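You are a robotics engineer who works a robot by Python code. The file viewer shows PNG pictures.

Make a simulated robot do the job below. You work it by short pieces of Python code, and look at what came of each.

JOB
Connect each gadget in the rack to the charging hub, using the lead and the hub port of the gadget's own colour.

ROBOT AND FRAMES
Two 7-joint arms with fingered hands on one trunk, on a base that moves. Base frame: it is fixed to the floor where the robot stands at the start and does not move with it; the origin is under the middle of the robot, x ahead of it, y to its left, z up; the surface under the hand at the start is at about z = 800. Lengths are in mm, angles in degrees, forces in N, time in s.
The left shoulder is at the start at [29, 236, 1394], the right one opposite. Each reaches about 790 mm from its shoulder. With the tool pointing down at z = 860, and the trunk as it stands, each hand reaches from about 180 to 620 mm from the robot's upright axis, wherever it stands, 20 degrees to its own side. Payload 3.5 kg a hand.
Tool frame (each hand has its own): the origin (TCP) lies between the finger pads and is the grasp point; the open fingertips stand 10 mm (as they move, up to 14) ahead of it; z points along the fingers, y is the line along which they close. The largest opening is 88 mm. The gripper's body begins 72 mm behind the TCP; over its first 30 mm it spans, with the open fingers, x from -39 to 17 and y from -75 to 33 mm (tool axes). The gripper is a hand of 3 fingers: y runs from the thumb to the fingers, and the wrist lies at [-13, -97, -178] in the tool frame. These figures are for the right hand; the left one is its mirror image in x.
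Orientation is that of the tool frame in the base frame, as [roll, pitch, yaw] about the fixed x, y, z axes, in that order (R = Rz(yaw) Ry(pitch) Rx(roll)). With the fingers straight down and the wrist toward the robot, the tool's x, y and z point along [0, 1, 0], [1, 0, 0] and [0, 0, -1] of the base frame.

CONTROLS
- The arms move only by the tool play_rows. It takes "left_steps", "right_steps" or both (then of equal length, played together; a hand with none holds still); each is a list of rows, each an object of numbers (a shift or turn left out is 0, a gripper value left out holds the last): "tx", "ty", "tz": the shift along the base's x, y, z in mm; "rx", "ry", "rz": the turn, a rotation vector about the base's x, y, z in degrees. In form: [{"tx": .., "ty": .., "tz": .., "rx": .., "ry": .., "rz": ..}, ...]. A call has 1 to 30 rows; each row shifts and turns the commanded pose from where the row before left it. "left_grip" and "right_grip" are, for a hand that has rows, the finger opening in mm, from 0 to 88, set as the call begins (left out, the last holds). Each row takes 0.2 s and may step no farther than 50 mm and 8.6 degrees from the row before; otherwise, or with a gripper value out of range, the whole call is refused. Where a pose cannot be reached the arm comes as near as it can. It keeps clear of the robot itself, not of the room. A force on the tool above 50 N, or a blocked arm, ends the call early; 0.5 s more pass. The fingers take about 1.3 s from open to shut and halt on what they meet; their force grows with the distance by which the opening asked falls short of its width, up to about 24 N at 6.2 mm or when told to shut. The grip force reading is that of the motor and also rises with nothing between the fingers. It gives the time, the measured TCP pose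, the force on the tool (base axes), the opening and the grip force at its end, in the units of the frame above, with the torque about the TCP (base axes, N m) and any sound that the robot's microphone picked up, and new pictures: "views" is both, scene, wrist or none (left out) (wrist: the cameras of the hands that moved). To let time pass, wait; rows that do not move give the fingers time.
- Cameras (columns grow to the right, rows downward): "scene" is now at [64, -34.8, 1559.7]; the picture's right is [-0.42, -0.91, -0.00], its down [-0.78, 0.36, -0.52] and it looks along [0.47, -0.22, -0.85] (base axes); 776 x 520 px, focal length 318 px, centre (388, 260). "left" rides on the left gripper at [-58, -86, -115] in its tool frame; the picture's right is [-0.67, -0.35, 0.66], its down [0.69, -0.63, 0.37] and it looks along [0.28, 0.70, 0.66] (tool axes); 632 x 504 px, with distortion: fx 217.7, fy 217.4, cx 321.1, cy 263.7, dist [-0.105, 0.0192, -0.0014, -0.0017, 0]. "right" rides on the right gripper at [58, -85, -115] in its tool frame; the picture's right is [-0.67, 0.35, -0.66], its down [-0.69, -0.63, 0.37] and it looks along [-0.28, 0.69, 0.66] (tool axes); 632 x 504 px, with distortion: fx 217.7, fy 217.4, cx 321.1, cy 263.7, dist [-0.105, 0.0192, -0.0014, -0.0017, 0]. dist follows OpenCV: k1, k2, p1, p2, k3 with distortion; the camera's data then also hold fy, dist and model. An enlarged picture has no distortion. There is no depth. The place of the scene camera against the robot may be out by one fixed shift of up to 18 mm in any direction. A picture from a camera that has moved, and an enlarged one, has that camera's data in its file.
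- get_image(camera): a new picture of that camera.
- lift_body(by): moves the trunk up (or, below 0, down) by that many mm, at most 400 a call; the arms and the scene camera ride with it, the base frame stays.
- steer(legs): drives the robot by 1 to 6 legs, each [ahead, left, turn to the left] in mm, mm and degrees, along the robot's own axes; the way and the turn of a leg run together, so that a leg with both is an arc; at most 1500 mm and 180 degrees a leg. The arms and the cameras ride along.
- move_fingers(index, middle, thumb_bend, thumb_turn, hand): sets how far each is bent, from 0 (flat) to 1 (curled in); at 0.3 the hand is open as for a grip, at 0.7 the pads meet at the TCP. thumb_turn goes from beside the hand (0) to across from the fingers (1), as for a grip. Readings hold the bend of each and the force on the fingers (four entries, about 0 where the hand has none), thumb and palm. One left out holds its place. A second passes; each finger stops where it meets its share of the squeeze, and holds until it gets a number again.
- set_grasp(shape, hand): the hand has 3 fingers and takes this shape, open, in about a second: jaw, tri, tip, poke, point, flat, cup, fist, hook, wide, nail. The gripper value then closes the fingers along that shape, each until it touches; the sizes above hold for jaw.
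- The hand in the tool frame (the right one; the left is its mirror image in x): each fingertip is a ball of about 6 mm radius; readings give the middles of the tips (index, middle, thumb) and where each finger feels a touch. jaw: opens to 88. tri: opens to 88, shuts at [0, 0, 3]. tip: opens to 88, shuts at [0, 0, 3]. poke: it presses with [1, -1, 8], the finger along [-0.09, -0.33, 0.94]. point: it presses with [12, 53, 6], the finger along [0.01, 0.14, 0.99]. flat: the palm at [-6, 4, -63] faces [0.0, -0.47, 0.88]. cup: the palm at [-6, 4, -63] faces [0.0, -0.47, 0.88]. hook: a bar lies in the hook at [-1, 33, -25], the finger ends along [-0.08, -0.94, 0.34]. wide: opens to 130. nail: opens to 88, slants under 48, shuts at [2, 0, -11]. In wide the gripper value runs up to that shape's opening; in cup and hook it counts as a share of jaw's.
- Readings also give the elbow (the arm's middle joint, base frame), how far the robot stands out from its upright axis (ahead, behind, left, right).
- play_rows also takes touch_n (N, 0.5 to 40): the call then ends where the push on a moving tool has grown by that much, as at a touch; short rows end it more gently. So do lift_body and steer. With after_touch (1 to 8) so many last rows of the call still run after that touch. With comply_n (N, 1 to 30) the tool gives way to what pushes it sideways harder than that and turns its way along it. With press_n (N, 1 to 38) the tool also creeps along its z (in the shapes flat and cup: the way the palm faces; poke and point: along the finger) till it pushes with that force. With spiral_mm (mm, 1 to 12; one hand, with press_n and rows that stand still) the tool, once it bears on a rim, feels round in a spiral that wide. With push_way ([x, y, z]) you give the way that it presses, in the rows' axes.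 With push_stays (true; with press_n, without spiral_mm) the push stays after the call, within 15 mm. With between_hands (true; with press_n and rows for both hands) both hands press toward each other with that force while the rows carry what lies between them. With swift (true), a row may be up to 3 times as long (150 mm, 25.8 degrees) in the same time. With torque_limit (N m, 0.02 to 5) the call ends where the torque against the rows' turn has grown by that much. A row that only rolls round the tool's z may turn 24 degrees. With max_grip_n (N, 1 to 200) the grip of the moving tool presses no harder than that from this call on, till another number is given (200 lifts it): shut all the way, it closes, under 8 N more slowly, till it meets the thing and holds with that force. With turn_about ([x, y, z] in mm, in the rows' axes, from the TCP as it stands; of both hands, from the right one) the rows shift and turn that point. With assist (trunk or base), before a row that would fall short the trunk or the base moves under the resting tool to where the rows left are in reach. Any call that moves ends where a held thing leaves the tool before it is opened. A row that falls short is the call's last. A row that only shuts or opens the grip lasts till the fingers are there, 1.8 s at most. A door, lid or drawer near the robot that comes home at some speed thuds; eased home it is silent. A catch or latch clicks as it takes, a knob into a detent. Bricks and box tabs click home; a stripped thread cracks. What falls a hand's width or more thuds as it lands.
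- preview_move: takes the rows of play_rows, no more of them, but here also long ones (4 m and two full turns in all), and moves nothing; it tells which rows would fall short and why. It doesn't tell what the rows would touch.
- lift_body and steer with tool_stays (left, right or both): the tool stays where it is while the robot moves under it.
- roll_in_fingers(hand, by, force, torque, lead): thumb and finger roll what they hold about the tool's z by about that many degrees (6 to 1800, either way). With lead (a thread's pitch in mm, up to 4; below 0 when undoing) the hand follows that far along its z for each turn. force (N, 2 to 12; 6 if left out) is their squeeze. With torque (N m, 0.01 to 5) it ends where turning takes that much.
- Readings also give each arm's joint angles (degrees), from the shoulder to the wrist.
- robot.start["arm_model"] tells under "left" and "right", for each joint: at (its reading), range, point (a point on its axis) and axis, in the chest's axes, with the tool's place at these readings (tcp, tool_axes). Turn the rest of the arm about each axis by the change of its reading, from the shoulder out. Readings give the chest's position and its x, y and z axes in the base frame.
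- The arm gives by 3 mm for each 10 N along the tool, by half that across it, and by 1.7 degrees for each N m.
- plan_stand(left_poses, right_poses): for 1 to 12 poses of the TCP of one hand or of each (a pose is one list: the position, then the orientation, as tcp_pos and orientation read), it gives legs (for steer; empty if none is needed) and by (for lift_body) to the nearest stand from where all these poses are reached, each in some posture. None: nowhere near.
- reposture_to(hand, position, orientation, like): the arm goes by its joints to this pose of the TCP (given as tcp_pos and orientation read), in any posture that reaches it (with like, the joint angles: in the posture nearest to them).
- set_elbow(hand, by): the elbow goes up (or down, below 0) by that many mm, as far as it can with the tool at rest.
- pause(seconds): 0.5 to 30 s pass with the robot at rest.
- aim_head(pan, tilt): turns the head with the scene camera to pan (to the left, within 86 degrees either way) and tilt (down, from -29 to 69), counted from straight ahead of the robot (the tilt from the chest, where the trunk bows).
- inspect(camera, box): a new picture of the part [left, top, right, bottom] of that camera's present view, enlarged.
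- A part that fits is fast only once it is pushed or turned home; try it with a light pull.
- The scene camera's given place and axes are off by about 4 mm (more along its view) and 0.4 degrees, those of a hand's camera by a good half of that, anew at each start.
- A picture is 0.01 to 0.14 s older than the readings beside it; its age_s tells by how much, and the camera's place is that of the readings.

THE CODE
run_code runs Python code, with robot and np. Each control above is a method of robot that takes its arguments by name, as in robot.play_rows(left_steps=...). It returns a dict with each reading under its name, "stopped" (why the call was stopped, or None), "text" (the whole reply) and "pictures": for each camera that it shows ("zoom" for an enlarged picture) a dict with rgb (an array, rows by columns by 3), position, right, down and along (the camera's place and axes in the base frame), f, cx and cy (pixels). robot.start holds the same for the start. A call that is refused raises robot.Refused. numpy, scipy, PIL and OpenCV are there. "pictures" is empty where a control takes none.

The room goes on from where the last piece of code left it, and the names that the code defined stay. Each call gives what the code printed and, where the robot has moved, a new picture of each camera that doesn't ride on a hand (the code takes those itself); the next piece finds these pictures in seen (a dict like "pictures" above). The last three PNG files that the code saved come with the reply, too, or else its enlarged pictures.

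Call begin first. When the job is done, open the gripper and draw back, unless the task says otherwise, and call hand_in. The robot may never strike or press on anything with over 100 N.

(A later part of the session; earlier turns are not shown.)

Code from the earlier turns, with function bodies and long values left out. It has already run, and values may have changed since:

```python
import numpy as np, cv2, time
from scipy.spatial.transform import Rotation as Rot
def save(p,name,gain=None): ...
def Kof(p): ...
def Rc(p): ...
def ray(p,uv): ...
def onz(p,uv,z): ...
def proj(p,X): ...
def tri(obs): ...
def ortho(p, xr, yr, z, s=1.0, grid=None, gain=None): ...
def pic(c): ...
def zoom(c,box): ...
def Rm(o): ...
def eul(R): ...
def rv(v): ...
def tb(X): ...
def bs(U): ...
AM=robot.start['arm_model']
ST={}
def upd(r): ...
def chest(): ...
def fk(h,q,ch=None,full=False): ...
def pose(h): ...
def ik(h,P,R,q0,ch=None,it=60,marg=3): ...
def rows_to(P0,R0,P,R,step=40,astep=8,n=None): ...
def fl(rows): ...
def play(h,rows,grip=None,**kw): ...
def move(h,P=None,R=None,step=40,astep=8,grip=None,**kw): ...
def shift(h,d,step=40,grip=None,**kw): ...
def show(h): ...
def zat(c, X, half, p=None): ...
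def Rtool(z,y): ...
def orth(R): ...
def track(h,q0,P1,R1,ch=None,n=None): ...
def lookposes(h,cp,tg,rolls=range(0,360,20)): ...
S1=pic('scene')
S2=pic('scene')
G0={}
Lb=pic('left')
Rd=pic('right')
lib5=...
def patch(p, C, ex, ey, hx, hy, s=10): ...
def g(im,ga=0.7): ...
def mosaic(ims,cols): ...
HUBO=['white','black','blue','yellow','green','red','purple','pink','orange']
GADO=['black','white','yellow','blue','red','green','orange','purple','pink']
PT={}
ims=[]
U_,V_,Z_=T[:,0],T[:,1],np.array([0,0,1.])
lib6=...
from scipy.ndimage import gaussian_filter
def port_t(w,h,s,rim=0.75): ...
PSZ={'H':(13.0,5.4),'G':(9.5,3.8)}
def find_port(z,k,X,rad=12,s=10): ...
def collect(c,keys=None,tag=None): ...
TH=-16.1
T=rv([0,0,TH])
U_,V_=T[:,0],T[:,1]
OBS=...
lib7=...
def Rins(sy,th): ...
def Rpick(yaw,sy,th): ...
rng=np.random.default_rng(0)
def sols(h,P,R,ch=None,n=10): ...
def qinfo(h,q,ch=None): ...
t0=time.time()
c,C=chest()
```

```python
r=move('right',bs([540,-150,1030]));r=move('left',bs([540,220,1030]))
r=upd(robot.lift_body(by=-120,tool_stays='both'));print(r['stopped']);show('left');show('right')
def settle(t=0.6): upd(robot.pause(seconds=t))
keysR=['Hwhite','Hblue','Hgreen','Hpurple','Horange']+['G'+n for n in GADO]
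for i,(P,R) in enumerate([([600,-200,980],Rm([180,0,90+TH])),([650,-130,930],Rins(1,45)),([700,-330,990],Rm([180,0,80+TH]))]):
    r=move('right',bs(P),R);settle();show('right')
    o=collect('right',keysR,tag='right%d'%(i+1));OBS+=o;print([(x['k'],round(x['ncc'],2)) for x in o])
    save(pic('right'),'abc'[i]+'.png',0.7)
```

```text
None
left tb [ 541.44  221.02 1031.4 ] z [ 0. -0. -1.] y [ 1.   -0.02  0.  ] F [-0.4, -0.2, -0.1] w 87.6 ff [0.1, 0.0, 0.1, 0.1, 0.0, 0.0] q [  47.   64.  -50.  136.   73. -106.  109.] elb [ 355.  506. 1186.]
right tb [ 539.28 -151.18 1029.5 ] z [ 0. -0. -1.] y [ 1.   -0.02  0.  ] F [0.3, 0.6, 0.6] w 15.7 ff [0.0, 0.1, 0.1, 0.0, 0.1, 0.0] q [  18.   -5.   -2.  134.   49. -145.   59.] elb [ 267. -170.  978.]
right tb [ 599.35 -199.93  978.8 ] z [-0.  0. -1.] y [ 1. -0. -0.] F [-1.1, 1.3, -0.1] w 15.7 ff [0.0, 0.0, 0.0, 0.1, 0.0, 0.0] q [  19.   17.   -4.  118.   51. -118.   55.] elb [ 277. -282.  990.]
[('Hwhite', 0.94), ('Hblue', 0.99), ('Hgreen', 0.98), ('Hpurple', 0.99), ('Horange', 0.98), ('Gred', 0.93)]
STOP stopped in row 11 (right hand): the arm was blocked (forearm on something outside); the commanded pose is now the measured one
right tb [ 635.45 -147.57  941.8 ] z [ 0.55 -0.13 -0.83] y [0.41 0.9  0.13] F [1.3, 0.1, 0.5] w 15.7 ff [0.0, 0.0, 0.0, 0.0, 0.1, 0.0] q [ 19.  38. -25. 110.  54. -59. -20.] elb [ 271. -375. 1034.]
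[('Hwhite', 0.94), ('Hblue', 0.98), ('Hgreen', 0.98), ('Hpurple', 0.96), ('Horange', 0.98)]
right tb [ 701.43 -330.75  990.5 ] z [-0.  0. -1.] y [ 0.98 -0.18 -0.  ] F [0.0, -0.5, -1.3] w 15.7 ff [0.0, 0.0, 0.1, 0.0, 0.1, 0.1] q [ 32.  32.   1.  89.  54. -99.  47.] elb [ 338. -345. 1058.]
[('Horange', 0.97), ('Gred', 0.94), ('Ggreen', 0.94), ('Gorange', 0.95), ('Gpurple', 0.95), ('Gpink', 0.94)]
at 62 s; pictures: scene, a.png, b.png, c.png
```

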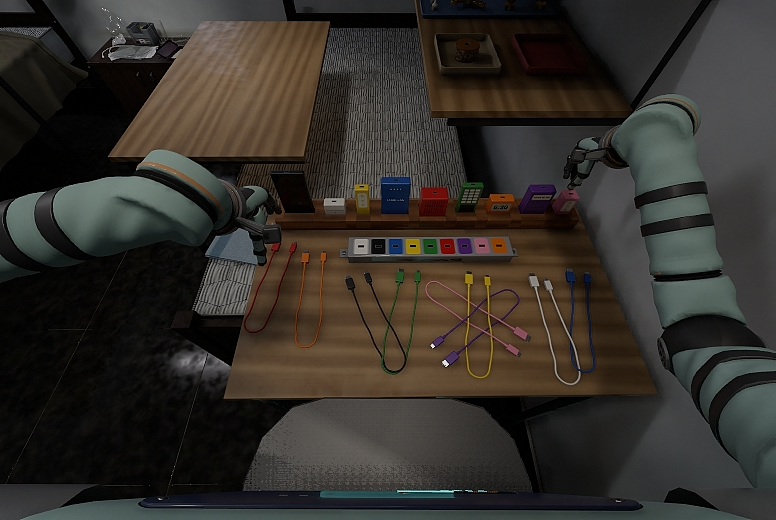

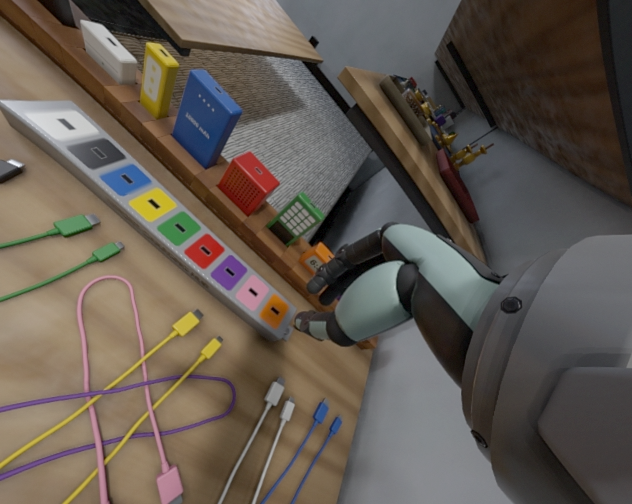

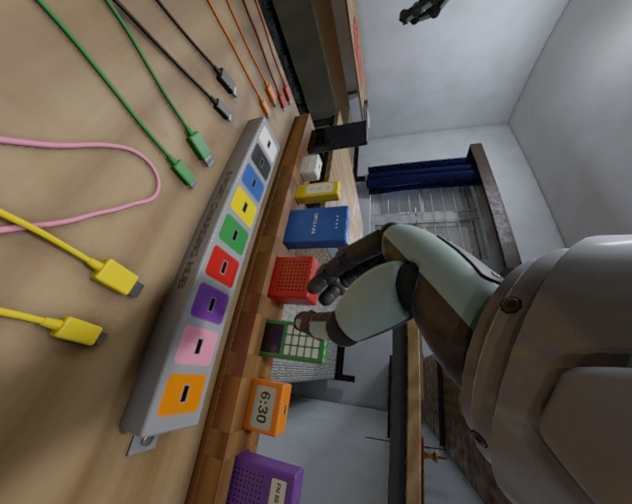

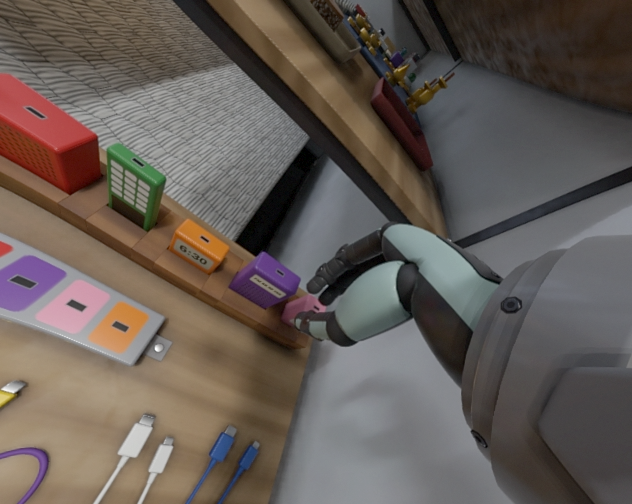

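```python
c,C=chest()
q0=np.array([19,17,-4,118,51,-118,55.])
Rg=Rtool(bs([0.55,-0.13,-0.83]),bs([0.41,0.9,0.13]))
q,ok=track('right',q0,bs([635.45,-147.57,941.8]),Rg,n=12);print(q.round(),qinfo('right',q))
S3=pic('scene')
r=move('right',bs([660,-200,1010]),Rm([180,0,80+TH]));show('right')
r=upd(robot.aim_head(pan=-60,tilt=50));S4=r['pictures']['scene'];save(S4,'a.png',0.7)
```

```text
[ 19.  39. -26. 109.  54. -57. -21.] (np.float64(34.973487272401144), array([ 270.76, -373.56, 1037.44]), array([ 507.44, -217.17, 1083.03]))
right tb [ 658.55 -199.5  1012.5 ] z [-0.  0. -1.] y [ 0.98 -0.18 -0.  ] F [0.2, 0.5, -0.4] w 15.7 ff [0.0, 0.1, 0.1, 0.1, 0.0, 0.1] q [  32.   19.   -7.  107.   51. -122.   68.] elb [ 341. -282. 1028.]
at 65 s; pictures: scene, a.png
```

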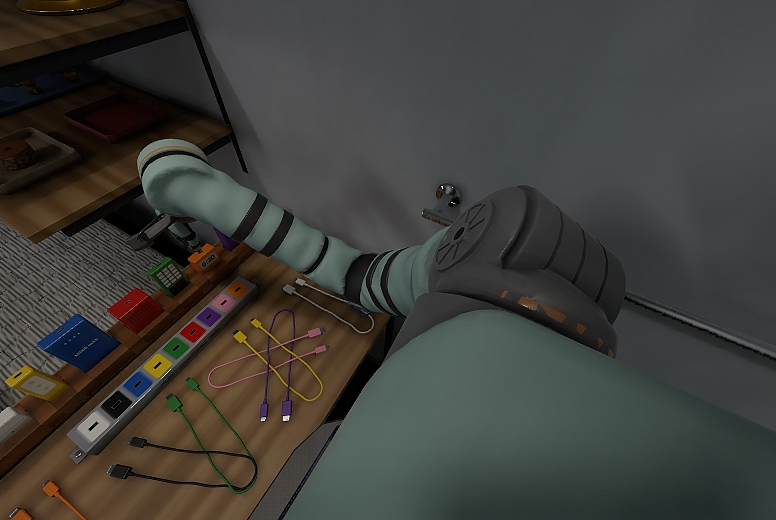

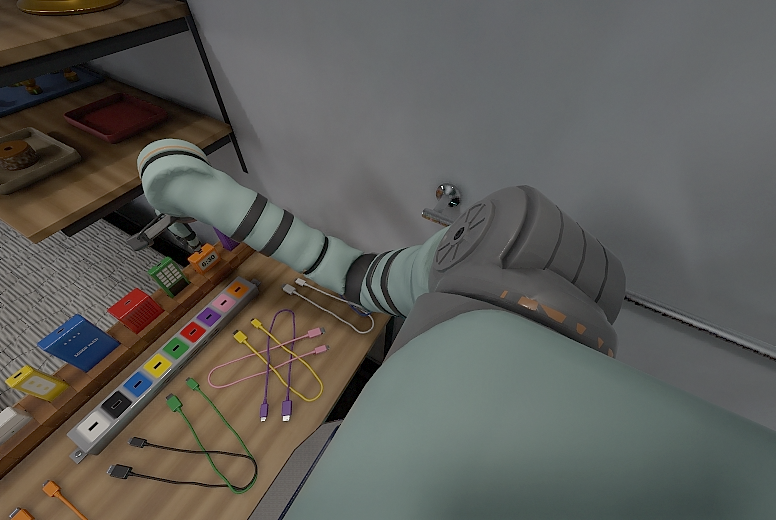

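```python
for n,o in [('end',[(S4,(424,213)),(S2,(702,389)),(S1,(541,249))]),('mount',[(S4,(447,194)),(S2,(760,400)),(S1,(576,247))]),('shelf',[(S4,(34,241)),(S2,(425,171)),(S1,(306,141))]),('shelfwall',[(S4,(229,130)),(S2,(594,170)),(S1,(451,121))])]:
    X,e=tri(o);print(n,tb(X),e)
lib8=r'''
def sdbox(X,lo,hi):
    d=np.maximum(np.array(lo)-X,X-np.array(hi));return np.linalg.norm(np.maximum(d,0),axis=-1)+np.minimum(d.max(-1),0)
def sdseg(X,a,b):
    a=np.array(a,float);b=np.array(b,float);t=np.clip((X-a)@(b-a)/((b-a)@(b-a)),0,1);return np.linalg.norm(X-a-t[:,None]*(b-a),axis=1)
GW={'black':(12,72),'white':(24,54),'yellow':(20,32),'blue':(24,68),'red':(40,66),'green':(16,50),'orange':(28,60),'purple':(32,66),'pink':(34,36)}
def obstacles(X):
    o={'wall':X[:,1]+495,'rail':np.minimum(sdseg(X,[335,-425,1068],[-500,-425,1068])-15,sdseg(X,[310,-425,1068],[310,-500,1068])-25),
       'table':sdbox(X,[335,-460,760],[820,350,800]),'hub':sdbox(X,[625,-240,790],[680,135,838]),'rack':sdbox(X,[725,-425,790],[805,325,835]),
       'shelf1':sdbox(X,[875,-500,990],[2000,-25,1045]),'shelf2':sdbox(X,[875,-500,1220],[2000,-25,1700])}
    for n,(t,w) in GW.items():
        c=tb(PT['G'+n]);o['G'+n]=sdbox(X,[c[0]-t/2,c[1]-w/2,800],[c[0]+t/2,c[1]+w/2,c[2]])
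    return o
def handsph(h):
    m=1 if h=='right' else -1
    L=[([-11,-21,-92],32),([-11,-45,-108],42),([-13,-64,-134],48),([-13,-97,-178],62),([-6,5,-70],24),([-4,28,-58],20),([0,-30,-55],20),([64,-95,-127],27),([45,-90,-135],20)]
    return np.array([[m*p[0],p[1],p[2]] for p,r in L],float),np.array([r for p,r in L],float),['hand','flange','wrist7','wrist','palm','knuckle','thumb','cam','cam2']
def spheres(h,q,ch=None):
    P,R,pts,axs=fk(h,q,ch,True);hs,hr,nm=handsph(h)
    A=[pts[1]+(pts[3]-pts[1])*s for s in(0.3,0.65,1)]+[pts[3]+(pts[5]-pts[3])*s for s in(0.25,0.5,0.75)]
    return np.vstack([A,P+hs@R.T]),np.r_[60,60,62,58,55,52,hr],['upper','upper','elbow','fore','fore','fore']+nm
def clear(h,q,ch=None,qo=None):
    X,r,nm=spheres(h,q,ch);o=obstacles(X@T);best=(1e9,'')
    for k,d in o.items():
        d=d-r;i=d.argmin()
        if d[i]<best[0]: best=(float(d[i]),nm[i]+'-'+k)
    if qo is not None:
        X2,r2,nm2=spheres('left' if h=='right' else 'right',qo,ch)
        D=np.linalg.norm(X[:,None]-X2[None],axis=2)-r[:,None]-r2[None];i,j=np.unravel_index(D.argmin(),D.shape)
        if D[i,j]<best[0]: best=(float(D[i,j]),nm[i]+'-other '+nm2[j])
    return best
def other(h): return 'left' if h=='right' else 'right'
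def sim(h,q0,way,ch=None,qo=None):
    # way: list of (P,R); returns final q, ok, least clearance, least joint margin
    q=np.array(q0,float);worst=(1e9,'');jm=1e9;rg=np.array(AM[h]['range'])
    for P1,R1 in way:
        P0,R0=fk(h,q,ch);w=Rot.from_matrix(R1@R0.T).as_rotvec(degrees=True)
        n=max(1,int(np.ceil(max(np.linalg.norm(P1-P0)/40,np.linalg.norm(w)/10))))
        for s in np.linspace(0,1,n+1)[1:]:
            q,ok=ik(h,P0+s*(P1-P0),rv(w*s)@R0,q,ch,it=20)
            if not ok: return q,False,worst,0
            worst=min(worst,clear(h,q,ch,qo));jm=min(jm,np.minimum(q-rg[:,0],rg[:,1]-q).min())
    return q,True,worst,jm
def Q(h): return np.array(ST[h+'_joint angles'],float)
class Unsafe(Exception): pass
def go(h,P=None,R=None,mc=8,**kw):
    P0,R0=pose(h);P=P0 if P is None else np.array(P,float);R=R0 if R is None else R
    q,ok,w,jm=sim(h,Q(h),[(P,R)],qo=Q(other(h)))
    c0=clear(h,Q(h),qo=Q(other(h)))[0]
    if not ok or w[0]<min(mc,c0-1): raise Unsafe(str((ok,w,q.round())))
    r=move(h,P,R,**kw)
    if r['stopped'] and 'touch_n' not in kw: raise Unsafe(r['stopped'])
    return r
'''
open('lib8.py','w').write(lib8);exec(lib8)
print(clear('right',[19,38,-25,110,54,-59,-20]),clear('right',Q('right')),clear('left',Q('left')))
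r=upd(robot.aim_head(pan=0,tilt=55))
keysL=['Hwhite','Hblue','Hgreen','Hpurple','Horange']+['G'+n for n in GADO[:7]]
for i,(P,R) in enumerate([([620,170,960],Rm([180,0,90+TH])),([650,40,930],Rins(-1,45)),([720,210,1020],Rm([180,0,100+TH]))]):
    r=go('left',bs(P),R);settle();show('left')
    o=collect('left',keysL,tag='left%d'%(i+1));OBS+=o;print([(x['k'],round(x['ncc'],2)) for x in o])
    save(pic('left'),'abc'[i]+'.png',0.7)
```

```text
end [ 315.79 -411.02 1094.02] [4.17, 3.78, 1.96]
mount [ 300.74 -479.24 1092.96] [5.69, 3.56, 2.3]
shelf [ 822.27  -64.64 1065.78] [4.78, 3.55, 3.3]
shelfwall [ 824.1  -472.21 1054.35] [9.19, 3.9, 11.55]
(-14.317267457832642, 'elbow-rail') (64.97312461893904, 'elbow-rail') (219.04309390076247, 'knuckle-Gblack')
left tb [618.22 169.59 959.9 ] z [-0.01  0.   -1.  ] y [ 1.    0.   -0.01] F [0.0, 0.0, -0.7] w 87.5 ff [0.0, 0.0, 0.0, 0.1, 0.0, 0.0] q [ 48.  46. -56. 112.  59. -98. 100.] elb [ 395.  438. 1130.]
[('Hwhite', 0.97), ('Hblue', 0.99), ('Hgreen', 0.98), ('Gwhite', 0.92), ('Gyellow', 0.89), ('Gblue', 0.88), ('Gred', 0.9)]
left tb [651.62  42.68 930.1 ] z [ 0.7  -0.01 -0.71] y [-0.01 -1.    0.  ] F [-0.1, -0.2, 0.0] w 87.5 ff [0.0, 0.0, 0.1, 0.1, 0.0, 0.1] q [ 68.  40. -90.  98.  21. -33.  23.] elb [ 449.  388. 1185.]
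[('Hwhite', 0.9), ('Gwhite', 0.79)]
move off by 3.2 mm 0.2 deg
left tb [ 719.76  206.5  1020.5 ] z [-0.  0. -1.] y [ 0.99  0.17 -0.  ] F [-0.5, -0.5, 0.3] w 87.5 ff [0.0, 0.0, 0.0, 0.1, 0.0, 0.1] q [ 62.  46. -56.  92.  69. -95.  96.] elb [ 433.  421. 1188.]
[('Hwhite', 0.94), ('Gblack', 0.92), ('Gwhite', 0.93), ('Gyellow', 0.92), ('Gblue', 0.91)]
at 76 s; pictures: scene, a.png, b.png, c.png
```

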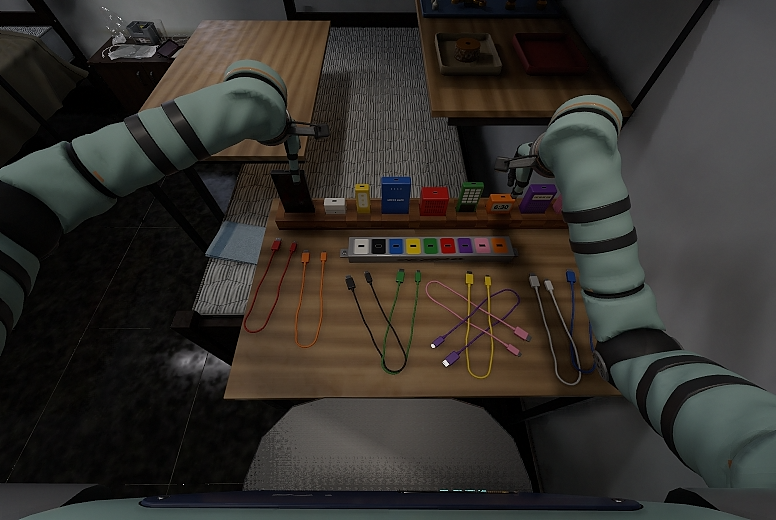

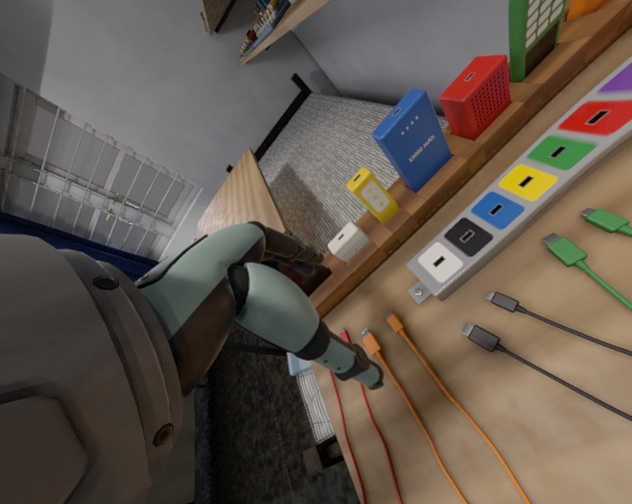

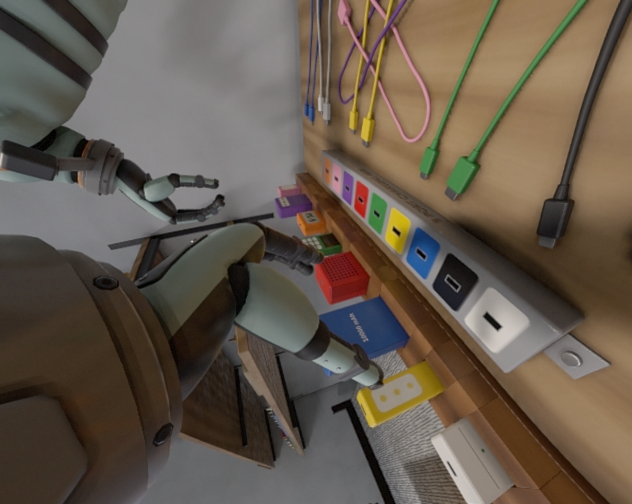

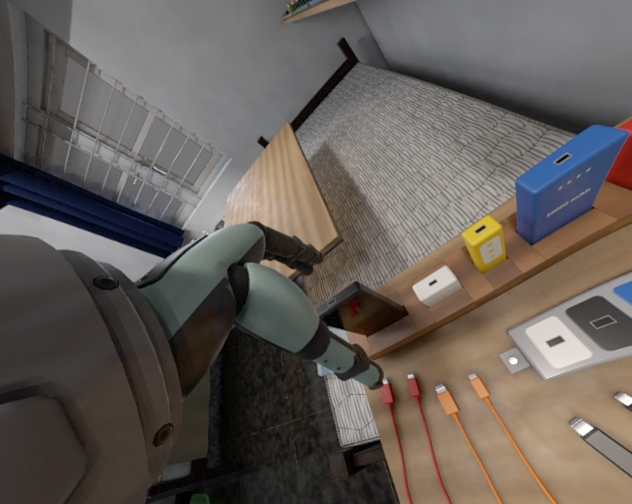

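```python
OBS+=collect('scene',keysR,tag='scene1')
from scipy.optimize import least_squares
def bundle(OBS,perpic=None):
    keys=list(PT);cams=['left','right','scene'];tags=sorted({o['tag'] for o in OBS})
    def un(x):
        X=x[:54].reshape(18,3);c=x[54:72].reshape(3,6);t=x[72:].reshape(-1,6);return X,c,t
    def res(x,raw=False):
        X,c,t=un(x);r=[]
        for o in OBS:
            cc=c[cams.index(o['c'])].copy()
            if perpic: cc=cc+t[tags.index(o['tag'])]
            oo=o['o']+o['C']@cc[:3];d=o['d']+np.cross(o['C']@np.radians(cc[3:]),o['d'])
            e=X[keys.index(o['k'])]-oo;e=e-d*(e@d)/(d@d)
            r.append(e if raw else e/(0.15 if o['c']!='scene' else 0.4))
        if raw: return np.array(r)
        pr=(c/np.array([[2,2,2,.25,.25,.25]]*2+[[12,12,12,.4,.4,.4]])).ravel()
        return np.r_[np.ravel(r),pr,(t/np.array(perpic)).ravel() if perpic else []]
    x0=np.r_[np.ravel([PT[k] for k in keys]),np.zeros(18+(6*len(tags) if perpic else 0))]
    s=least_squares(res,x0,loss='soft_l1',f_scale=2);X,c,t=un(s.x);e=res(s.x,True)
    for tg in tags:
        m=[o['tag']==tg for o in OBS];print(tg,sum(m),'mean',tb(e[m].mean(0)),'rms',np.sqrt((e[m]**2).sum(1).mean()).round(2),t[tags.index(tg)] if perpic else '')
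    print(c)
    return dict(zip(keys,X)),dict(zip(cams,c))
P1,C1=bundle(OBS)
P2,C2=bundle(OBS,[.4,.4,.4,.1,.1,.1])
for k in P1: print(k,tb(P1[k]),tb(P2[k]))
save(np.zeros((8,8,3),np.uint8),'a.png')
```

```text
left0 12 mean [-0.05  0.    0.  ] rms 0.2 
left1 7 mean [0.08 0.13 0.01] rms 0.2 
left2 2 mean [0.05 0.09 0.1 ] rms 0.42 
left3 5 mean [ 0.16 -0.27 -0.02] rms 0.44 
right0 11 mean [0.05 0.08 0.03] rms 0.21 
right1 6 mean [-0.61 -0.69 -0.53] rms 1.11 
right2 5 mean [-0.06  0.08  0.07] rms 0.2 
right3 6 mean [0.33 0.24 0.23] rms 0.76 
scene0 18 mean [-0.02  0.06 -0.02] rms 0.43 
scene1 7 mean [ 0.01 -0.15  0.03] rms 0.46 
[[-3.92 -1.61  2.91 -0.43  0.12  0.16]
 [ 0.43 -0.09 -3.36 -0.    0.09 -0.37]
 [-1.36  5.49  2.    0.05  0.06 -0.65]]
left0 12 mean [-0.  0.  0.] rms 0.03 [ 0.02  0.21 -0.2  -0.01  0.03  0.05]
left1 7 mean [ 0.  0. -0.] rms 0.04 [-0.1   0.01  0.25  0.01 -0.06  0.05]
left2 2 mean [-0.01  0.01  0.02] rms 0.17 [-0.25  0.05 -0.18 -0.21 -0.02 -0.05]
left3 5 mean [ 0.01 -0.01 -0.01] rms 0.05 [ 0.25 -0.34  0.22  0.12  0.01 -0.02]
right0 11 mean [ 0.  0. -0.] rms 0.05 [-0.05 -0.19  0.22  0.03  0.02 -0.04]
right1 6 mean [-0.01 -0.01 -0.  ] rms 0.04 [ 0.03  0.51  0.   -0.14 -0.01 -0.07]
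right2 5 mean [-0.  0.  0.] rms 0.03 [-0.03 -0.11 -0.08  0.02  0.02  0.09]
right3 6 mean [-0.    0.    0.01] rms 0.02 [ 0.04 -0.14 -0.22  0.05 -0.04  0.01]
scene0 18 mean [-0.  0.  0.] rms 0.08 [-0.02  0.01 -0.04 -0.    0.   -0.01]
scene1 7 mean [ 0. -0. -0.] rms 0.07 [ 0.01 -0.01  0.05  0.    0.   -0.01]
[[-2.22 -1.27  2.57 -0.3  -0.29  0.26]
 [-0.06 -0.04 -2.13 -0.07 -0.07 -0.1 ]
 [-1.89  4.85  3.97  0.01  0.06 -0.49]]
Hwhite [655.57  92.23 831.66] [656.39  92.64 831.  ]
Hblack [655.9   52.04 831.63] [656.32  52.56 831.15]
Hblue [655.97  12.03 832.04] [656.45  12.53 831.12]
Hyellow [656.33 -28.17 831.8 ] [656.52 -27.54 831.11]
Hgreen [656.19 -68.18 832.25] [656.53 -67.62 830.99]
Hred [ 656.59 -108.44  831.98] [ 656.59 -107.67  831.  ]
Hpurple [ 656.68 -148.37  832.37] [ 656.68 -147.78  830.98]
Hpink [ 656.83 -188.78  832.27] [ 656.72 -187.87  830.92]
Horange [ 656.93 -228.86  832.55] [ 656.71 -227.98  831.05]
Gblack [760.32 247.22 961.29] [761.03 246.91 961.59]
Gwhite [760.4  157.88 869.37] [761.46 158.14 869.18]
Gyellow [761.11  89.45 916.38] [761.51  89.35 916.35]
Gblue [761.52  12.58 936.65] [761.65  12.49 936.28]
Gred [761.9  -79.7  896.77] [761.89 -79.53 895.95]
Ggreen [ 761.28 -163.2   923.39] [ 761.92 -162.51  922.95]
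Gorange [ 761.51 -243.29  881.84] [ 761.87 -242.39  881.  ]
Gpurple [ 760.97 -327.69  913.29] [ 761.58 -327.12  911.44]
Gpink [ 760.31 -400.54  895.01] [ 762.05 -401.25  890.84]
at 76 s; pictures: a.png
```

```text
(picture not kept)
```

```python
PT.update(P2);CC=C2
lib9=r'''
def fix(p,c):
    C=Rc(p);cc=CC[c];p=dict(p)
    p['position']=np.array(p['position'],float)+C@cc[:3]
    C=C@rv(cc[3:]);p['right'],p['down'],p['along']=C[:,0],C[:,1],C[:,2];p['cam']=c
    return p
def pic(c): return fix(robot.get_image(camera=c)['pictures'][c],c)
def zoom(c,box): return fix(robot.inspect(camera=c,box=[int(round(b)) for b in box])['pictures']['zoom'],c)
def gridim(im,ur,vr,s,grid):
    im=np.ascontiguousarray(im);ov=im.copy()
    us=np.arange(np.ceil(ur[0]/grid)*grid,ur[1],grid);vs=np.arange(np.ceil(vr[0]/grid)*grid,vr[1],grid)
    for x in us: r=int(round((ur[1]-x)*s));cv2.line(ov,(0,r),(im.shape[1],r),(0,255,255),1)
    for y in vs: c=int(round((vr[1]-y)*s));cv2.line(ov,(c,0),(c,im.shape[0]),(0,255,255),1)
    im=cv2.addWeighted(im,0.8,ov,0.2,0)
    for x in us: r=int(round((ur[1]-x)*s));cv2.putText(im,'%g'%x,(2,r-2),0,0.36,(255,255,0),1,cv2.LINE_AA)
    for y in vs: c=int(round((vr[1]-y)*s));cv2.putText(im,'%g'%y,(c+2,11),0,0.36,(255,255,0),1,cv2.LINE_AA)
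    return im
def top(p,ur,vr,z,s,grid=None):
    ps=p if isinstance(p,list) else [p];im=None
    for p in ps:
        a=g(patch(p,bs([np.mean(ur),np.mean(vr),z]),-V_,-U_,(vr[1]-vr[0])/2,(ur[1]-ur[0])/2,s))
        if im is None: im=a
        else:
            m=cv2.erode((a.max(2)>0).astype(np.uint8),np.ones((5,5),np.uint8))>0;im[m]=a[m]
    return gridim(im,ur,vr,s,grid) if grid else im
def zbox(c,pts,p=None,pad=3):
    p=p or pic(c);uv=proj(p,np.array(pts));H,W=p['rgb'].shape[:2]
    lo=uv.min(0)-pad;hi=uv.max(0)+pad;half=min(W/2,max((hi[0]-lo[0])/2,(hi[1]-lo[1])/2*W/H,W/12));hh=half*H/W;m=(lo+hi)/2
    x0=np.clip(m[0]-half,0,W-2*half);y0=np.clip(m[1]-hh,0,H-2*hh)
    return zoom(c,[x0,y0,x0+2*half,y0+2*hh])
def overview(name='o.png',ur=(330,830),vr=(-470,360),s=1.4):
    p=pic('scene');vm=np.mean(vr)
    zs=[zbox('scene',[bs([u,v,800]) for u in ur for v in vv],p) for vv in[(vr[0],vm+10),(vm-10,vr[1])]]
    save(top(zs,ur,vr,805,s,50),name);return zs
'''
open('lib9.py','w').write(lib9);exec(lib9)
exec(lib8.replace("[875,-500,990],[2000,-25,1045]","[845,-500,990],[2000,-40,1065]").replace("[875,-500,1220],[2000,-25,1700]","[845,-500,1220],[2000,-40,1700]").replace("X[:,1]+495","X[:,1]+490").replace("-425,1068","-422,1080").replace("[625,-240,790],[680,135,838]","[630,-256,790],[683,120,832]").replace("[725,-425,790],[805,325,835]","[725,-440,790],[800,310,835]"))
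go('left',bs([600,330,1030]),Rm([180,0,90+TH]));go('right',bs([560,-300,1060]),Rm([180,0,90+TH]));settle();show('left');show('right')
zs=overview()
```

```text
Traceback (most recent call last):
  File "code24", line 39, in <module>
    go('left',bs([600,330,1030]),Rm([180,0,90+TH]));go('right',bs([560,-300,1060]),Rm([180,0,90+TH]));settle();show('left');show('right')
                                                    ~~^^^^^^^^^^^^^^^^^^^^^^^^^^^^^^^^^^^^^^^^^^^^^^^
Unsafe: (True, (0.6244599098088912, 'fore-rail'), array([  20.,   29.,   14.,  126.,   83., -136.,   62.]))
at 78 s; pictures: scene
```

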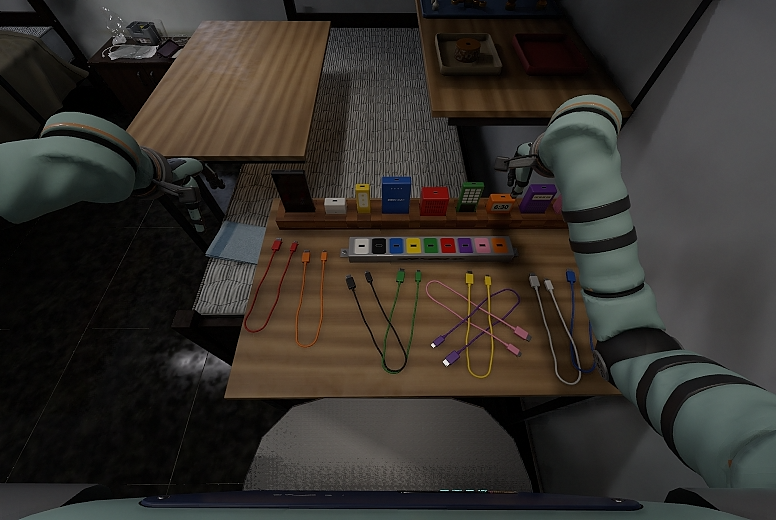

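```python
settle();zs=overview()
p=pic('scene')
z=zbox('scene',[bs([u,v,800]) for u in(370,630) for v in(-60,160)],p);save(top(z,(370,630),(-60,160),805,3,20),'a.png')
z=zbox('scene',[bs([u,v,800]) for u in(370,630) for v in(-290,-30)],p);save(top(z,(370,630),(-290,-30),805,3,20),'b.png')
```

```text
at 78 s; pictures: scene, o.png, a.png, b.png
```

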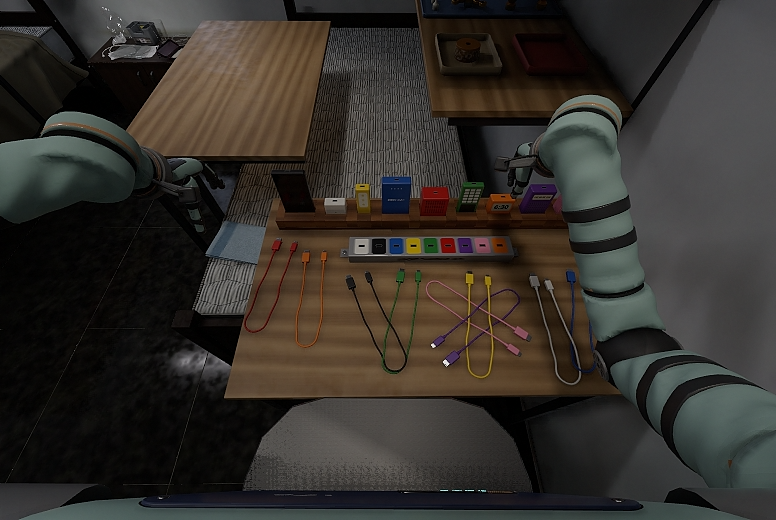

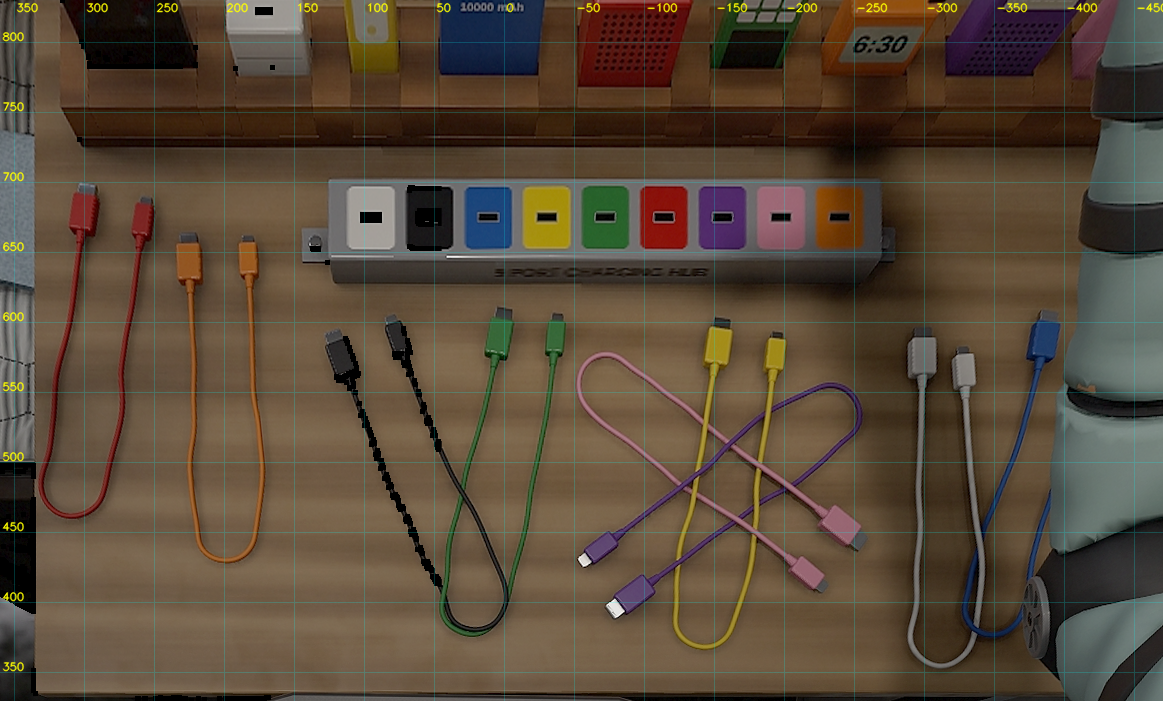

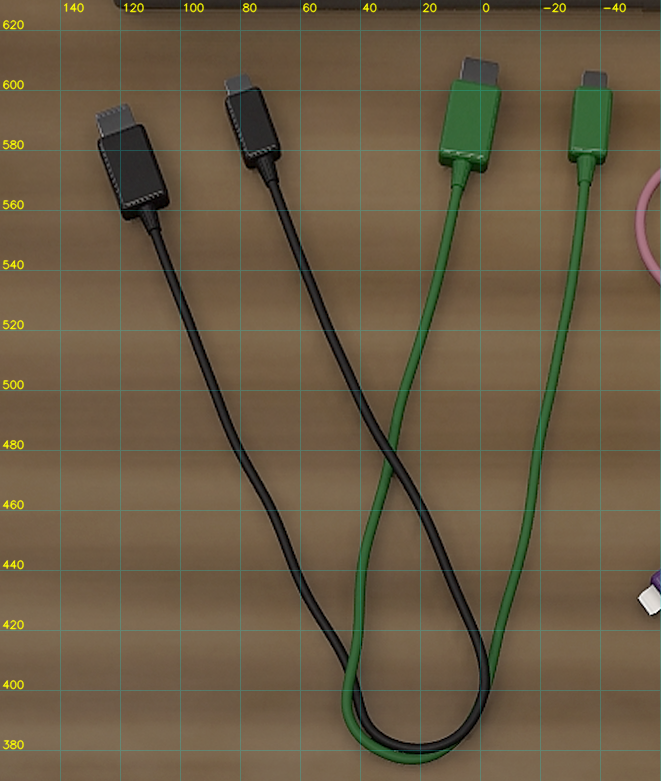

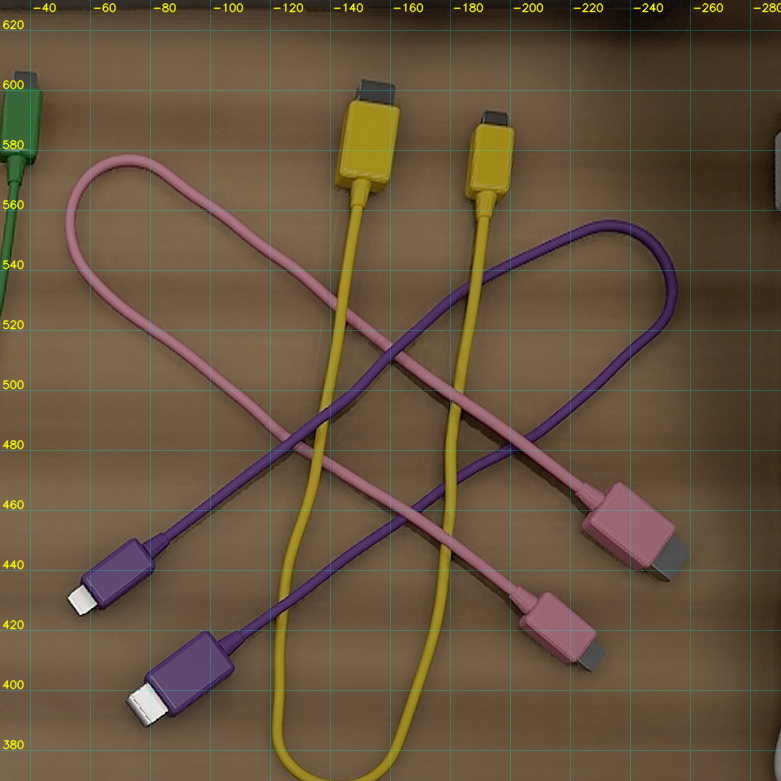

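```python
lib10=r'''
def chest_at(du=0,dv=0,dz=0,dyaw=0):
    c,C=chest();b=np.array(list(ST['robot x, y, heading'][:2])+[0.]);Rz=rv([0,0,dyaw])
    return b+Rz@(c-b)+bs([du,dv,dz]),Rz@C
def flipway(Pa,Ra,Pb,Rb,long=False,n=4):
    w=Rot.from_matrix(Rb@Ra.T).as_rotvec(degrees=True);a=np.linalg.norm(w)
    if long: w=w*(a-360)/a
    return [(Pa+(Pb-Pa)*s,rv(w*s)@Ra) for s in np.linspace(0,1,n+1)[1:]]
def plan_one(h,uvyaw,key,sy,th,ch=None,n=8,qs=None,zc=None):
    Rp=Rpick(uvyaw[2],sy,th);Pp=bs([uvyaw[0],uvyaw[1],808]);Ri=Rins(-sy,th);Pi=PT[key]+[0,0,15]
    zc=zc or max(930,Pi[2]+45);out=[]
    pre=Pp+[0,0,60]
    for q in (qs if qs is not None else sols(h,pre,Rp,ch,n)):
        if clear(h,q,ch)[0]<10: continue
        q1,ok,w1,j1=sim(h,q,[(Pp,Rp),(Pp+[0,0,100],Rp)],ch)
        if not ok: continue
        t=tb(Pi);mid=bs([min(t[0],600),t[1],zc])
        for lg in(False,True):
            if lg and np.degrees(Rot.from_matrix(Ri@Rp.T).magnitude())<140: continue
            way=flipway(Pp+[0,0,100],Rp,mid,Ri,lg)+[(np.r_[Pi[:2],zc],Ri),(Pi,Ri)]
            q2,ok,w2,j2=sim(h,q1,way,ch)
            if ok: out.append((min(w2[0],w1[0]+10,2*j1,2*j2),lg,q.round(),q2.round(),w1,w2,round(min(j1,j2))))
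    out.sort(key=lambda x:-x[0]);return out
'''
open('lib10.py','w').write(lib10);exec(lib10)
print(tb(chest()[0]))
t0=time.time()
for nm,pl,key in [('pinkC',(420,-216,-128),'Gpink'),('pinkA',(452,-240,-130),'Hpink'),('greenC',(589,-36,-3),'Ggreen'),('greenA',(588,3,-10),'Hgreen')]:
  for h in['right','left']:
    for sy in(1,-1):
      for dv,dz in[(0,0),(0,-100),(100,-60)] if h=='right' else [(0,0),(0,-100),(-100,-100)]:
        o=plan_one(h,pl,key,sy,45,chest_at(0,dv,dz),n=5)
        if o: print(nm,h,sy,dv,dz,o[0])
print(time.time()-t0)
```

```text
[ 123.95   39.   1259.3 ]
pinkC right 1 0 0 (np.float64(11.0315447338198), False, array([  -9.,  -16.,  -17.,  108.,  -35., -117.,   60.]), array([ 36.,   4.,  29.,  64., -26., -56., 113.]), (25.550653524572, 'cam-table'), (21.659926570429576, 'thumb-Gpurple'), 6)
pinkC right 1 0 -100 (np.float64(12.401203618359112), False, array([  -2.,  -15.,  -21.,  123.,  -25., -139.,   56.]), array([ 40.,   3.,  30.,  79., -16., -73., 106.]), (25.54771867143893, 'cam-table'), (21.650390405778126, 'thumb-Gpurple'), 6)
pinkC right 1 100 -60 (np.float64(6.0), False, array([  -6.,  -20.,    2.,  124.,  -38., -102.,   30.]), array([ 47.,   8.,  53.,  63., -22., -51.,  84.]), (25.549159626064124, 'cam-table'), (21.655844283831662, 'thumb-Gpurple'), 3)
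pinkA right 1 0 -100 (np.float64(6.0), False, array([   5.,  -13.,  -13.,  118.,  -22., -138.,   55.]), array([ 15., -14.,  -4.,  99., -29., -90., 134.]), (25.547242789397615, 'cam-table'), (34.2041518753771, 'thumb-hub'), 3)
pinkA right 1 100 -60 (np.float64(6.0), False, array([   4.,   17.,  -14.,  118.,   22., -155.,   84.]), array([ 13.,  12., -10.,  97.,  -6., -92., 147.]), (25.5491147514781, 'cam-table'), (34.20412332000896, 'thumb-hub'), 3)
pinkA right -1 0 0 (np.float64(6.0), False, array([  78.,  -20.,  125.,   67.,  -72., -124., -115.]), array([  80.,  -15.,  135.,   84.,   12., -106., -159.]), (26.23140437801294, 'knuckle-table'), (34.20667351315731, 'thumb-hub'), 3)
pinkA right -1 0 -100 (np.float64(6.0), False, array([ 99., -19., 140.,  83.,  10., 120., -24.]), array([ 97., -14., 141., 100., 110., 114., -50.]), (26.186908631186157, 'knuckle-table'), (34.203414254796215, 'thumb-hub'), 3)
pinkA right -1 100 -60 (np.float64(6.0), False, array([ 66., -16.,  95.,  75.,  15., 147., -59.]), array([ 70.,  -8., 111.,  86., 117., 132., -47.]), (26.202529299628736, 'knuckle-table'), (34.20174728306274, 'thumb-hub'), 3)
pinkA left 1 0 0 (np.float64(7.489549401998332), False, array([ 30., -16., -45.,  62.,  56., -49.,  31.]), array([ 63., -19., -75.,  22.,  25., -16., -11.]), (26.3496035848392, 'knuckle-table'), (34.36641737310076, 'thumb-hub'), 4)
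pinkA left 1 0 -100 (np.float64(6.0), False, array([  45.,   -6.,  -56.,   80., -152.,   56., -149.]), array([  87.,   -3., -101.,   56., -159.,   31., -165.]), (26.20119043223815, 'knuckle-table'), (34.20485938578576, 'thumb-hub'), 3)
pinkA left 1 -100 -100 (34.2030321068935, False, array([ 54.,  20., -71., 100.,  61., -43.,  76.]), array([ 75.,  18., -89.,  81.,  30., -40.,  24.]), (26.198386997786997, 'knuckle-table'), (34.2030321068935, 'thumb-hub'), 39)
greenC right 1 0 0 (np.float64(6.0), True, array([  66.,   45., -105.,  106.,   -9.,  -39.,   55.]), array([  98.,   16., -140.,   68.,   88.,  -72., -141.]), (25.573408153692412, 'cam-table'), (42.32174097199121, 'thumb-Ggreen'), 3)
greenC right 1 0 -100 (np.float64(6.0), False, array([ 10.,   4., -15., 118.,  52., -86., -54.]), array([  43.,  -10.,    3.,   80.,  -21., -100.,  139.]), (25.554403887219678, 'cam-table'), (42.31879942224182, 'thumb-Ggreen'), 3)
greenC right 1 100 -60 (np.float64(6.0), False, array([ 17.,  51., -36., 115.,  57., -43., -44.]), array([ 38.,  -8.,  17.,  82., -25., -83., 123.]), (25.561750530440918, 'cam-table'), (42.31984600820985, 'thumb-Ggreen'), 3)
greenC right -1 0 0 (np.float64(6.0157802286303195), True, array([ 52.,  12., -83.,  82., 126., 152., -56.]), array([  91.,   42., -136.,   70.,   67.,   30.,  -28.]), (26.203603734032413, 'knuckle-table'), (42.3251893260369, 'thumb-Ggreen'), 3)
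greenC right -1 0 -100 (-60.25573351104749, True, array([  28.,   -2.,  -45.,   97.,   66.,  159., -112.]), array([  86.,   60., -102.,   81.,  160.,  -15., -116.]), (26.25738313101658, 'knuckle-table'), (-60.25573351104749, 'elbow-rail'), 3)
greenC right -1 100 -60 (np.float64(6.0), False, array([ 56.,  34., -83., 107., 125., 161., -63.]), array([ 58.,  -1.,  65.,  70., 154., 119.,   0.]), (26.19389312398482, 'knuckle-table'), (42.32228679078201, 'thumb-Ggreen'), 3)
greenA right 1 0 0 (np.float64(18.813924148883984), True, array([ 13.,  15., -37., 103.,  26., -54., -37.]), array([  61.,   14.,  -92.,   70.,   60., -120., -130.]), (25.555869872065387, 'cam-table'), (34.3146226840161, 'thumb-hub'), 9)
greenA right 1 0 -100 (np.float64(6.458681351300868), True, array([ 27.,  26., -43., 118.,  36., -72., -12.]), array([  62.,   22.,  -78.,   88.,   74., -145., -123.]), (25.550967004359336, 'cam-table'), (34.29604740701216, 'thumb-hub'), 3)
greenA right 1 100 -60 (25.055749484529102, True, array([ 19.,  43., -40., 118.,  39., -52., -23.]), array([  67.,   36.,  -96.,   94.,   66., -121., -127.]), (25.553538923591077, 'cam-table'), (25.055749484529102, 'elbow-rail'), 21)
greenA right -1 0 0 (np.float64(6.0), True, array([ 49.,  -0., -74.,  68., 112., 159., -65.]), array([  68.,   43., -107.,   87.,  134.,   20., -116.]), (26.24856747956278, 'knuckle-table'), (24.830769327577826, 'elbow-rail'), 3)
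greenA right -1 0 -100 (np.float64(6.0), False, array([  82.,    8.,  -96.,   85.,  124., -161.,  -79.]), array([ 25.,  28., -26., 102.,  63., -61., -55.]), (26.262138196147248, 'knuckle-table'), (34.31214999516956, 'thumb-hub'), 3)
greenA right -1 100 -60 (np.float64(6.0), False, array([ 112.,   -2., -143.,   96., -116.,   81.,   28.]), array([  55.,   63.,  -83.,   96., -125.,    5.,  138.]), (26.19004840234618, 'knuckle-table'), (21.256648150659032, 'elbow-rail'), 3)
greenA left 1 0 0 (np.float64(27.578126888166423), True, array([  59.,   -1.,  -89.,   70.,   64., -137., -123.]), array([ 31.,  -4., -35.,  66.,  29., -41., -54.]), (26.223551625176583, 'knuckle-table'), (34.31672692486365, 'thumb-hub'), 14)
greenA left 1 0 -100 (34.307454359566606, True, array([  88.,    4., -102.,   86.,  101., -136., -106.]), array([ 52.,  15., -60.,  84.,  36., -51., -11.]), (26.188120011198635, 'knuckle-table'), (34.307454359566606, 'thumb-hub'), 23)
greenA left 1 -100 -100 (np.float64(6.0), False, array([  33.,   11.,  -55.,  105.,   81.,  161., -109.]), array([ 100.,   28., -128.,   97.,  153.,   36., -108.]), (26.179723057105775, 'knuckle-table'), (34.30632691227277, 'thumb-hub'), 3)
greenA left -1 -100 -100 (34.31400624021863, False, array([  33.,   46.,  -47.,  117., -146.,   50.,  116.]), array([ 101.,   -5., -126.,   66., -133.,  100.,   -6.]), (25.549838689597664, 'cam-table'), (34.31400624021863, 'thumb-hub'), 18)
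25.90152096748352
at 78 s; pictures: none, as the robot has not moved
```

```python
lib11=r'''
_clear0=clear
def clear(h,q,ch=None,qo=None):
    b=_clear0(h,q,ch,qo)
    X,r,nm=spheres(h,q,ch);c,C=ch if ch is not None else chest()
    L=(X-c)@C;d=sdbox(L,[-80,-95,-1400],[105,95,20])-50-r;d[:2]=1e9;d[2]+=10
    d2=np.linalg.norm(L-[40,0,190],axis=1)-120-r;d2[:2]=1e9;d=np.minimum(d,d2)
    i=d.argmin()
    return min(b,(float(d[i]),nm[i]+'-trunk'))
def jpath_eval(h,qs,ch=None,qo=None,zmin=None,res=8):
    worst=(1e9,'');Ps=[]
    for a,b in zip(qs[:-1],qs[1:]):
        n=max(1,int(np.abs(b-a).max()/res))
        for s in np.linspace(0,1,n+1)[1:]:
            q=a+(b-a)*s;worst=min(worst,clear(h,q,ch,qo));P=fk(h,q,ch)[0];Ps.append(P)
            o=obstacles((P@T)[None]);d=min(v[0] for v in o.values())-15
            worst=min(worst,(d,'tcp'))
            if zmin: worst=min(worst,(P[2]-zmin+30,'low'))
    return worst,np.array(Ps)
def jplan(h,q0,q1,mc=25,zmin=None,tries=60,lenw=0.0):
    qo=Q(other(h));rg=np.array(AM[h]['range']);q0=np.array(q0,float);q1=np.array(q1,float)
    mc=min(mc,clear(h,q0,qo=qo)[0]-2,clear(h,q1,qo=qo)[0]-2)
    w,Ps=jpath_eval(h,[q0,q1],qo=qo,zmin=zmin)
    L=lambda Ps:np.linalg.norm(np.diff(Ps,axis=0),axis=1).sum() if len(Ps)>1 else 0
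    best=(min(w[0],mc)-lenw*L(Ps),[q0,q1],w,Ps)
    if w[0]>=mc and lenw==0: return best[1:]
    P0=fk(h,q0)[0];P1=fk(h,q1)[0]
    for i in range(tries):
        k=1 if i%2 else 2;vs=[]
        for s in np.linspace(0,1,k+2)[1:-1]:
            q=np.clip(q0+(q1-q0)*s+rng.normal(0,1,7)*[15,15,15,15,20,20,20],rg[:,0]+8,rg[:,1]-8)
            if i%3:
                tgt=P0+(P1-P0)*s+[0,0,rng.uniform(0,90)]
                for _ in range(6):
                    p,Rt,pts,axs=fk(h,q,None,True);J=np.cross(axs,p-pts).T
                    q=np.clip(q+np.clip(np.degrees(J.T@np.linalg.solve(J@J.T+400*np.eye(3),tgt-p)),-15,15),rg[:,0]+8,rg[:,1]-8)
            vs.append(q)
        qs=[q0]+vs+[q1];w,Ps=jpath_eval(h,qs,qo=qo,zmin=zmin);sc=min(w[0],mc)-lenw*L(Ps)
        if sc>best[0]: best=(sc,qs,w,Ps)
        if w[0]>=mc and lenw==0: break
    return best[1:]
def jexec(h,qs,seg=45,end=None):
    pts=[]
    for a,b in zip(qs[:-1],qs[1:]):
        n=max(1,int(np.ceil(np.abs(b-a).max()/seg)));pts+=[a+(b-a)*s for s in np.linspace(0,1,n+1)[1:]]
    for i,q in enumerate(pts):
        P,R=fk(h,q) if (end is None or i<len(pts)-1) else end
        r=upd(robot.reposture_to(hand=h,position=[float(x) for x in P],orientation=[float(x) for x in eul(R)],like=[float(x) for x in q]))
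        e=np.abs(Q(h)-q).max()
        if r['stopped']: raise Unsafe(r['stopped'])
        if e>12: print('posture differs',Q(h).round(),q.round())
        if e>30: raise Unsafe('posture')
    return r
def repose(h,q1,mc=25,zmin=None,end=None,lenw=0.0):
    qs,w,Ps=jplan(h,Q(h),q1,mc,zmin,lenw=lenw);t=Ps@T
    print('path',len(qs),w,t.min(0).round(),t.max(0).round())
    if w[0]<8: raise Unsafe(str(w))
    return jexec(h,qs,end=end)
'''
open('lib11.py','w').write(lib11);exec(lib11)
print(clear('left',Q('left')),clear('right',Q('right')))
o=plan_one('left',(588,3,-10),'Hgreen',1,45,chest_at(0,0,-50),n=14)
for x in o[:4]: print(x)
```

```text
(169.0446923480864, 'knuckle-Gblack') (67.71143265462575, 'elbow-rail')
(np.float64(23.998104540895483), True, array([  97.,   -6., -121.,   79.,  100., -109., -113.]), array([ 61.,  17., -79.,  77.,  25., -38.,   9.]), (26.191024121449573, 'knuckle-table'), (34.309865782011215, 'thumb-hub'), 12)
(-56.992977281327796, True, array([  53.,    1.,  -76.,   79.,   65., -155., -122.]), array([ 26., -15., -20.,  76.,  28., -56., -64.]), (26.19308408852453, 'knuckle-table'), (-56.992977281327796, 'elbow-trunk'), 3)
(-56.99297728132811, True, array([  46.,   -2.,  -69.,   79.,   51., -152., -132.]), array([ 26., -15., -20.,  76.,  28., -56., -64.]), (26.20184371807943, 'knuckle-table'), (-56.99297728132811, 'elbow-trunk'), 3)
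at 78 s; pictures: none, as the robot has not moved
```

```python
r=upd(robot.lift_body(by=-80,tool_stays='both'));print(r['stopped']);show('right');print(clear('right',Q('right')))
upd(robot.set_grasp(shape='tip',hand='left'));play('left',[{}]*3,grip=28)
o=plan_one('left',(588,3,-10),'Hgreen',1,45,n=20)
for x in o[:3]: print(x)
Rp=Rpick(-10,1,45);Pp=bs([588,3,808])
q,ok=ik('left',Pp+[0,0,90],Rp,o[0][2]);print(q,ok)
repose('left',q,end=(Pp+[0,0,90],Rp));settle();show('left')
save(pic('left'),'a.png',0.7)
```

```text
None
right tb [ 657.11 -199.19 1012.5 ] z [-0.  0. -1.] y [ 0.98 -0.18 -0.  ] F [-0.7, -0.3, -0.1] w 15.7 ff [0.0, 0.0, 0.0, 0.0, 0.0, 0.0] q [  43.   11.    5.  114.   66. -153.   79.] elb [ 392. -239.  962.]
(99.38765526179134, 'elbow-table')
(np.float64(6.0), True, array([  79.,    5.,  -94.,   88.,  102., -157.,  -96.]), array([ 41.,   7., -46.,  86.,  32., -57., -27.]), (26.19947954234101, 'knuckle-table'), (34.31355775180966, 'thumb-hub'), 3)
(np.float64(6.0), True, array([ 127.,  -19., -137.,   86.,  116.,  -78., -118.]), array([ 116.,   -0., -144.,   86.,  157.,   42.,  -81.]), (26.19650631549075, 'knuckle-table'), (34.27108213082065, 'thumb-hub'), 3)
(np.float64(6.0), True, array([ 124.,  -16., -134.,   86.,  114.,  -84., -116.]), array([ 116.,   -0., -144.,   86.,  157.,   42.,  -81.]), (26.406394639876453, 'knuckle-table'), (34.271082131018105, 'thumb-hub'), 3)
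[  85.36    6.5   -94.44   91.55  110.64 -158.29  -91.45] True
path 2 (36.38891022683032, 'wrist-other fore') [588.   3. 898.] [ 618.  328. 1014.]
left tb [588.72   2.04 898.7 ] z [ 0.7  -0.13 -0.71] y [ 0.17  0.98 -0.  ] F [-0.2, 0.5, 0.8] w 28.2 ff [0.1, 0.0, 0.1, 0.0, 0.0, 0.1] q [  89.    7.  -97.   93.  111. -153.  -93.] elb [ 493.  191. 1126.]
at 90 s; pictures: scene, a.png
```

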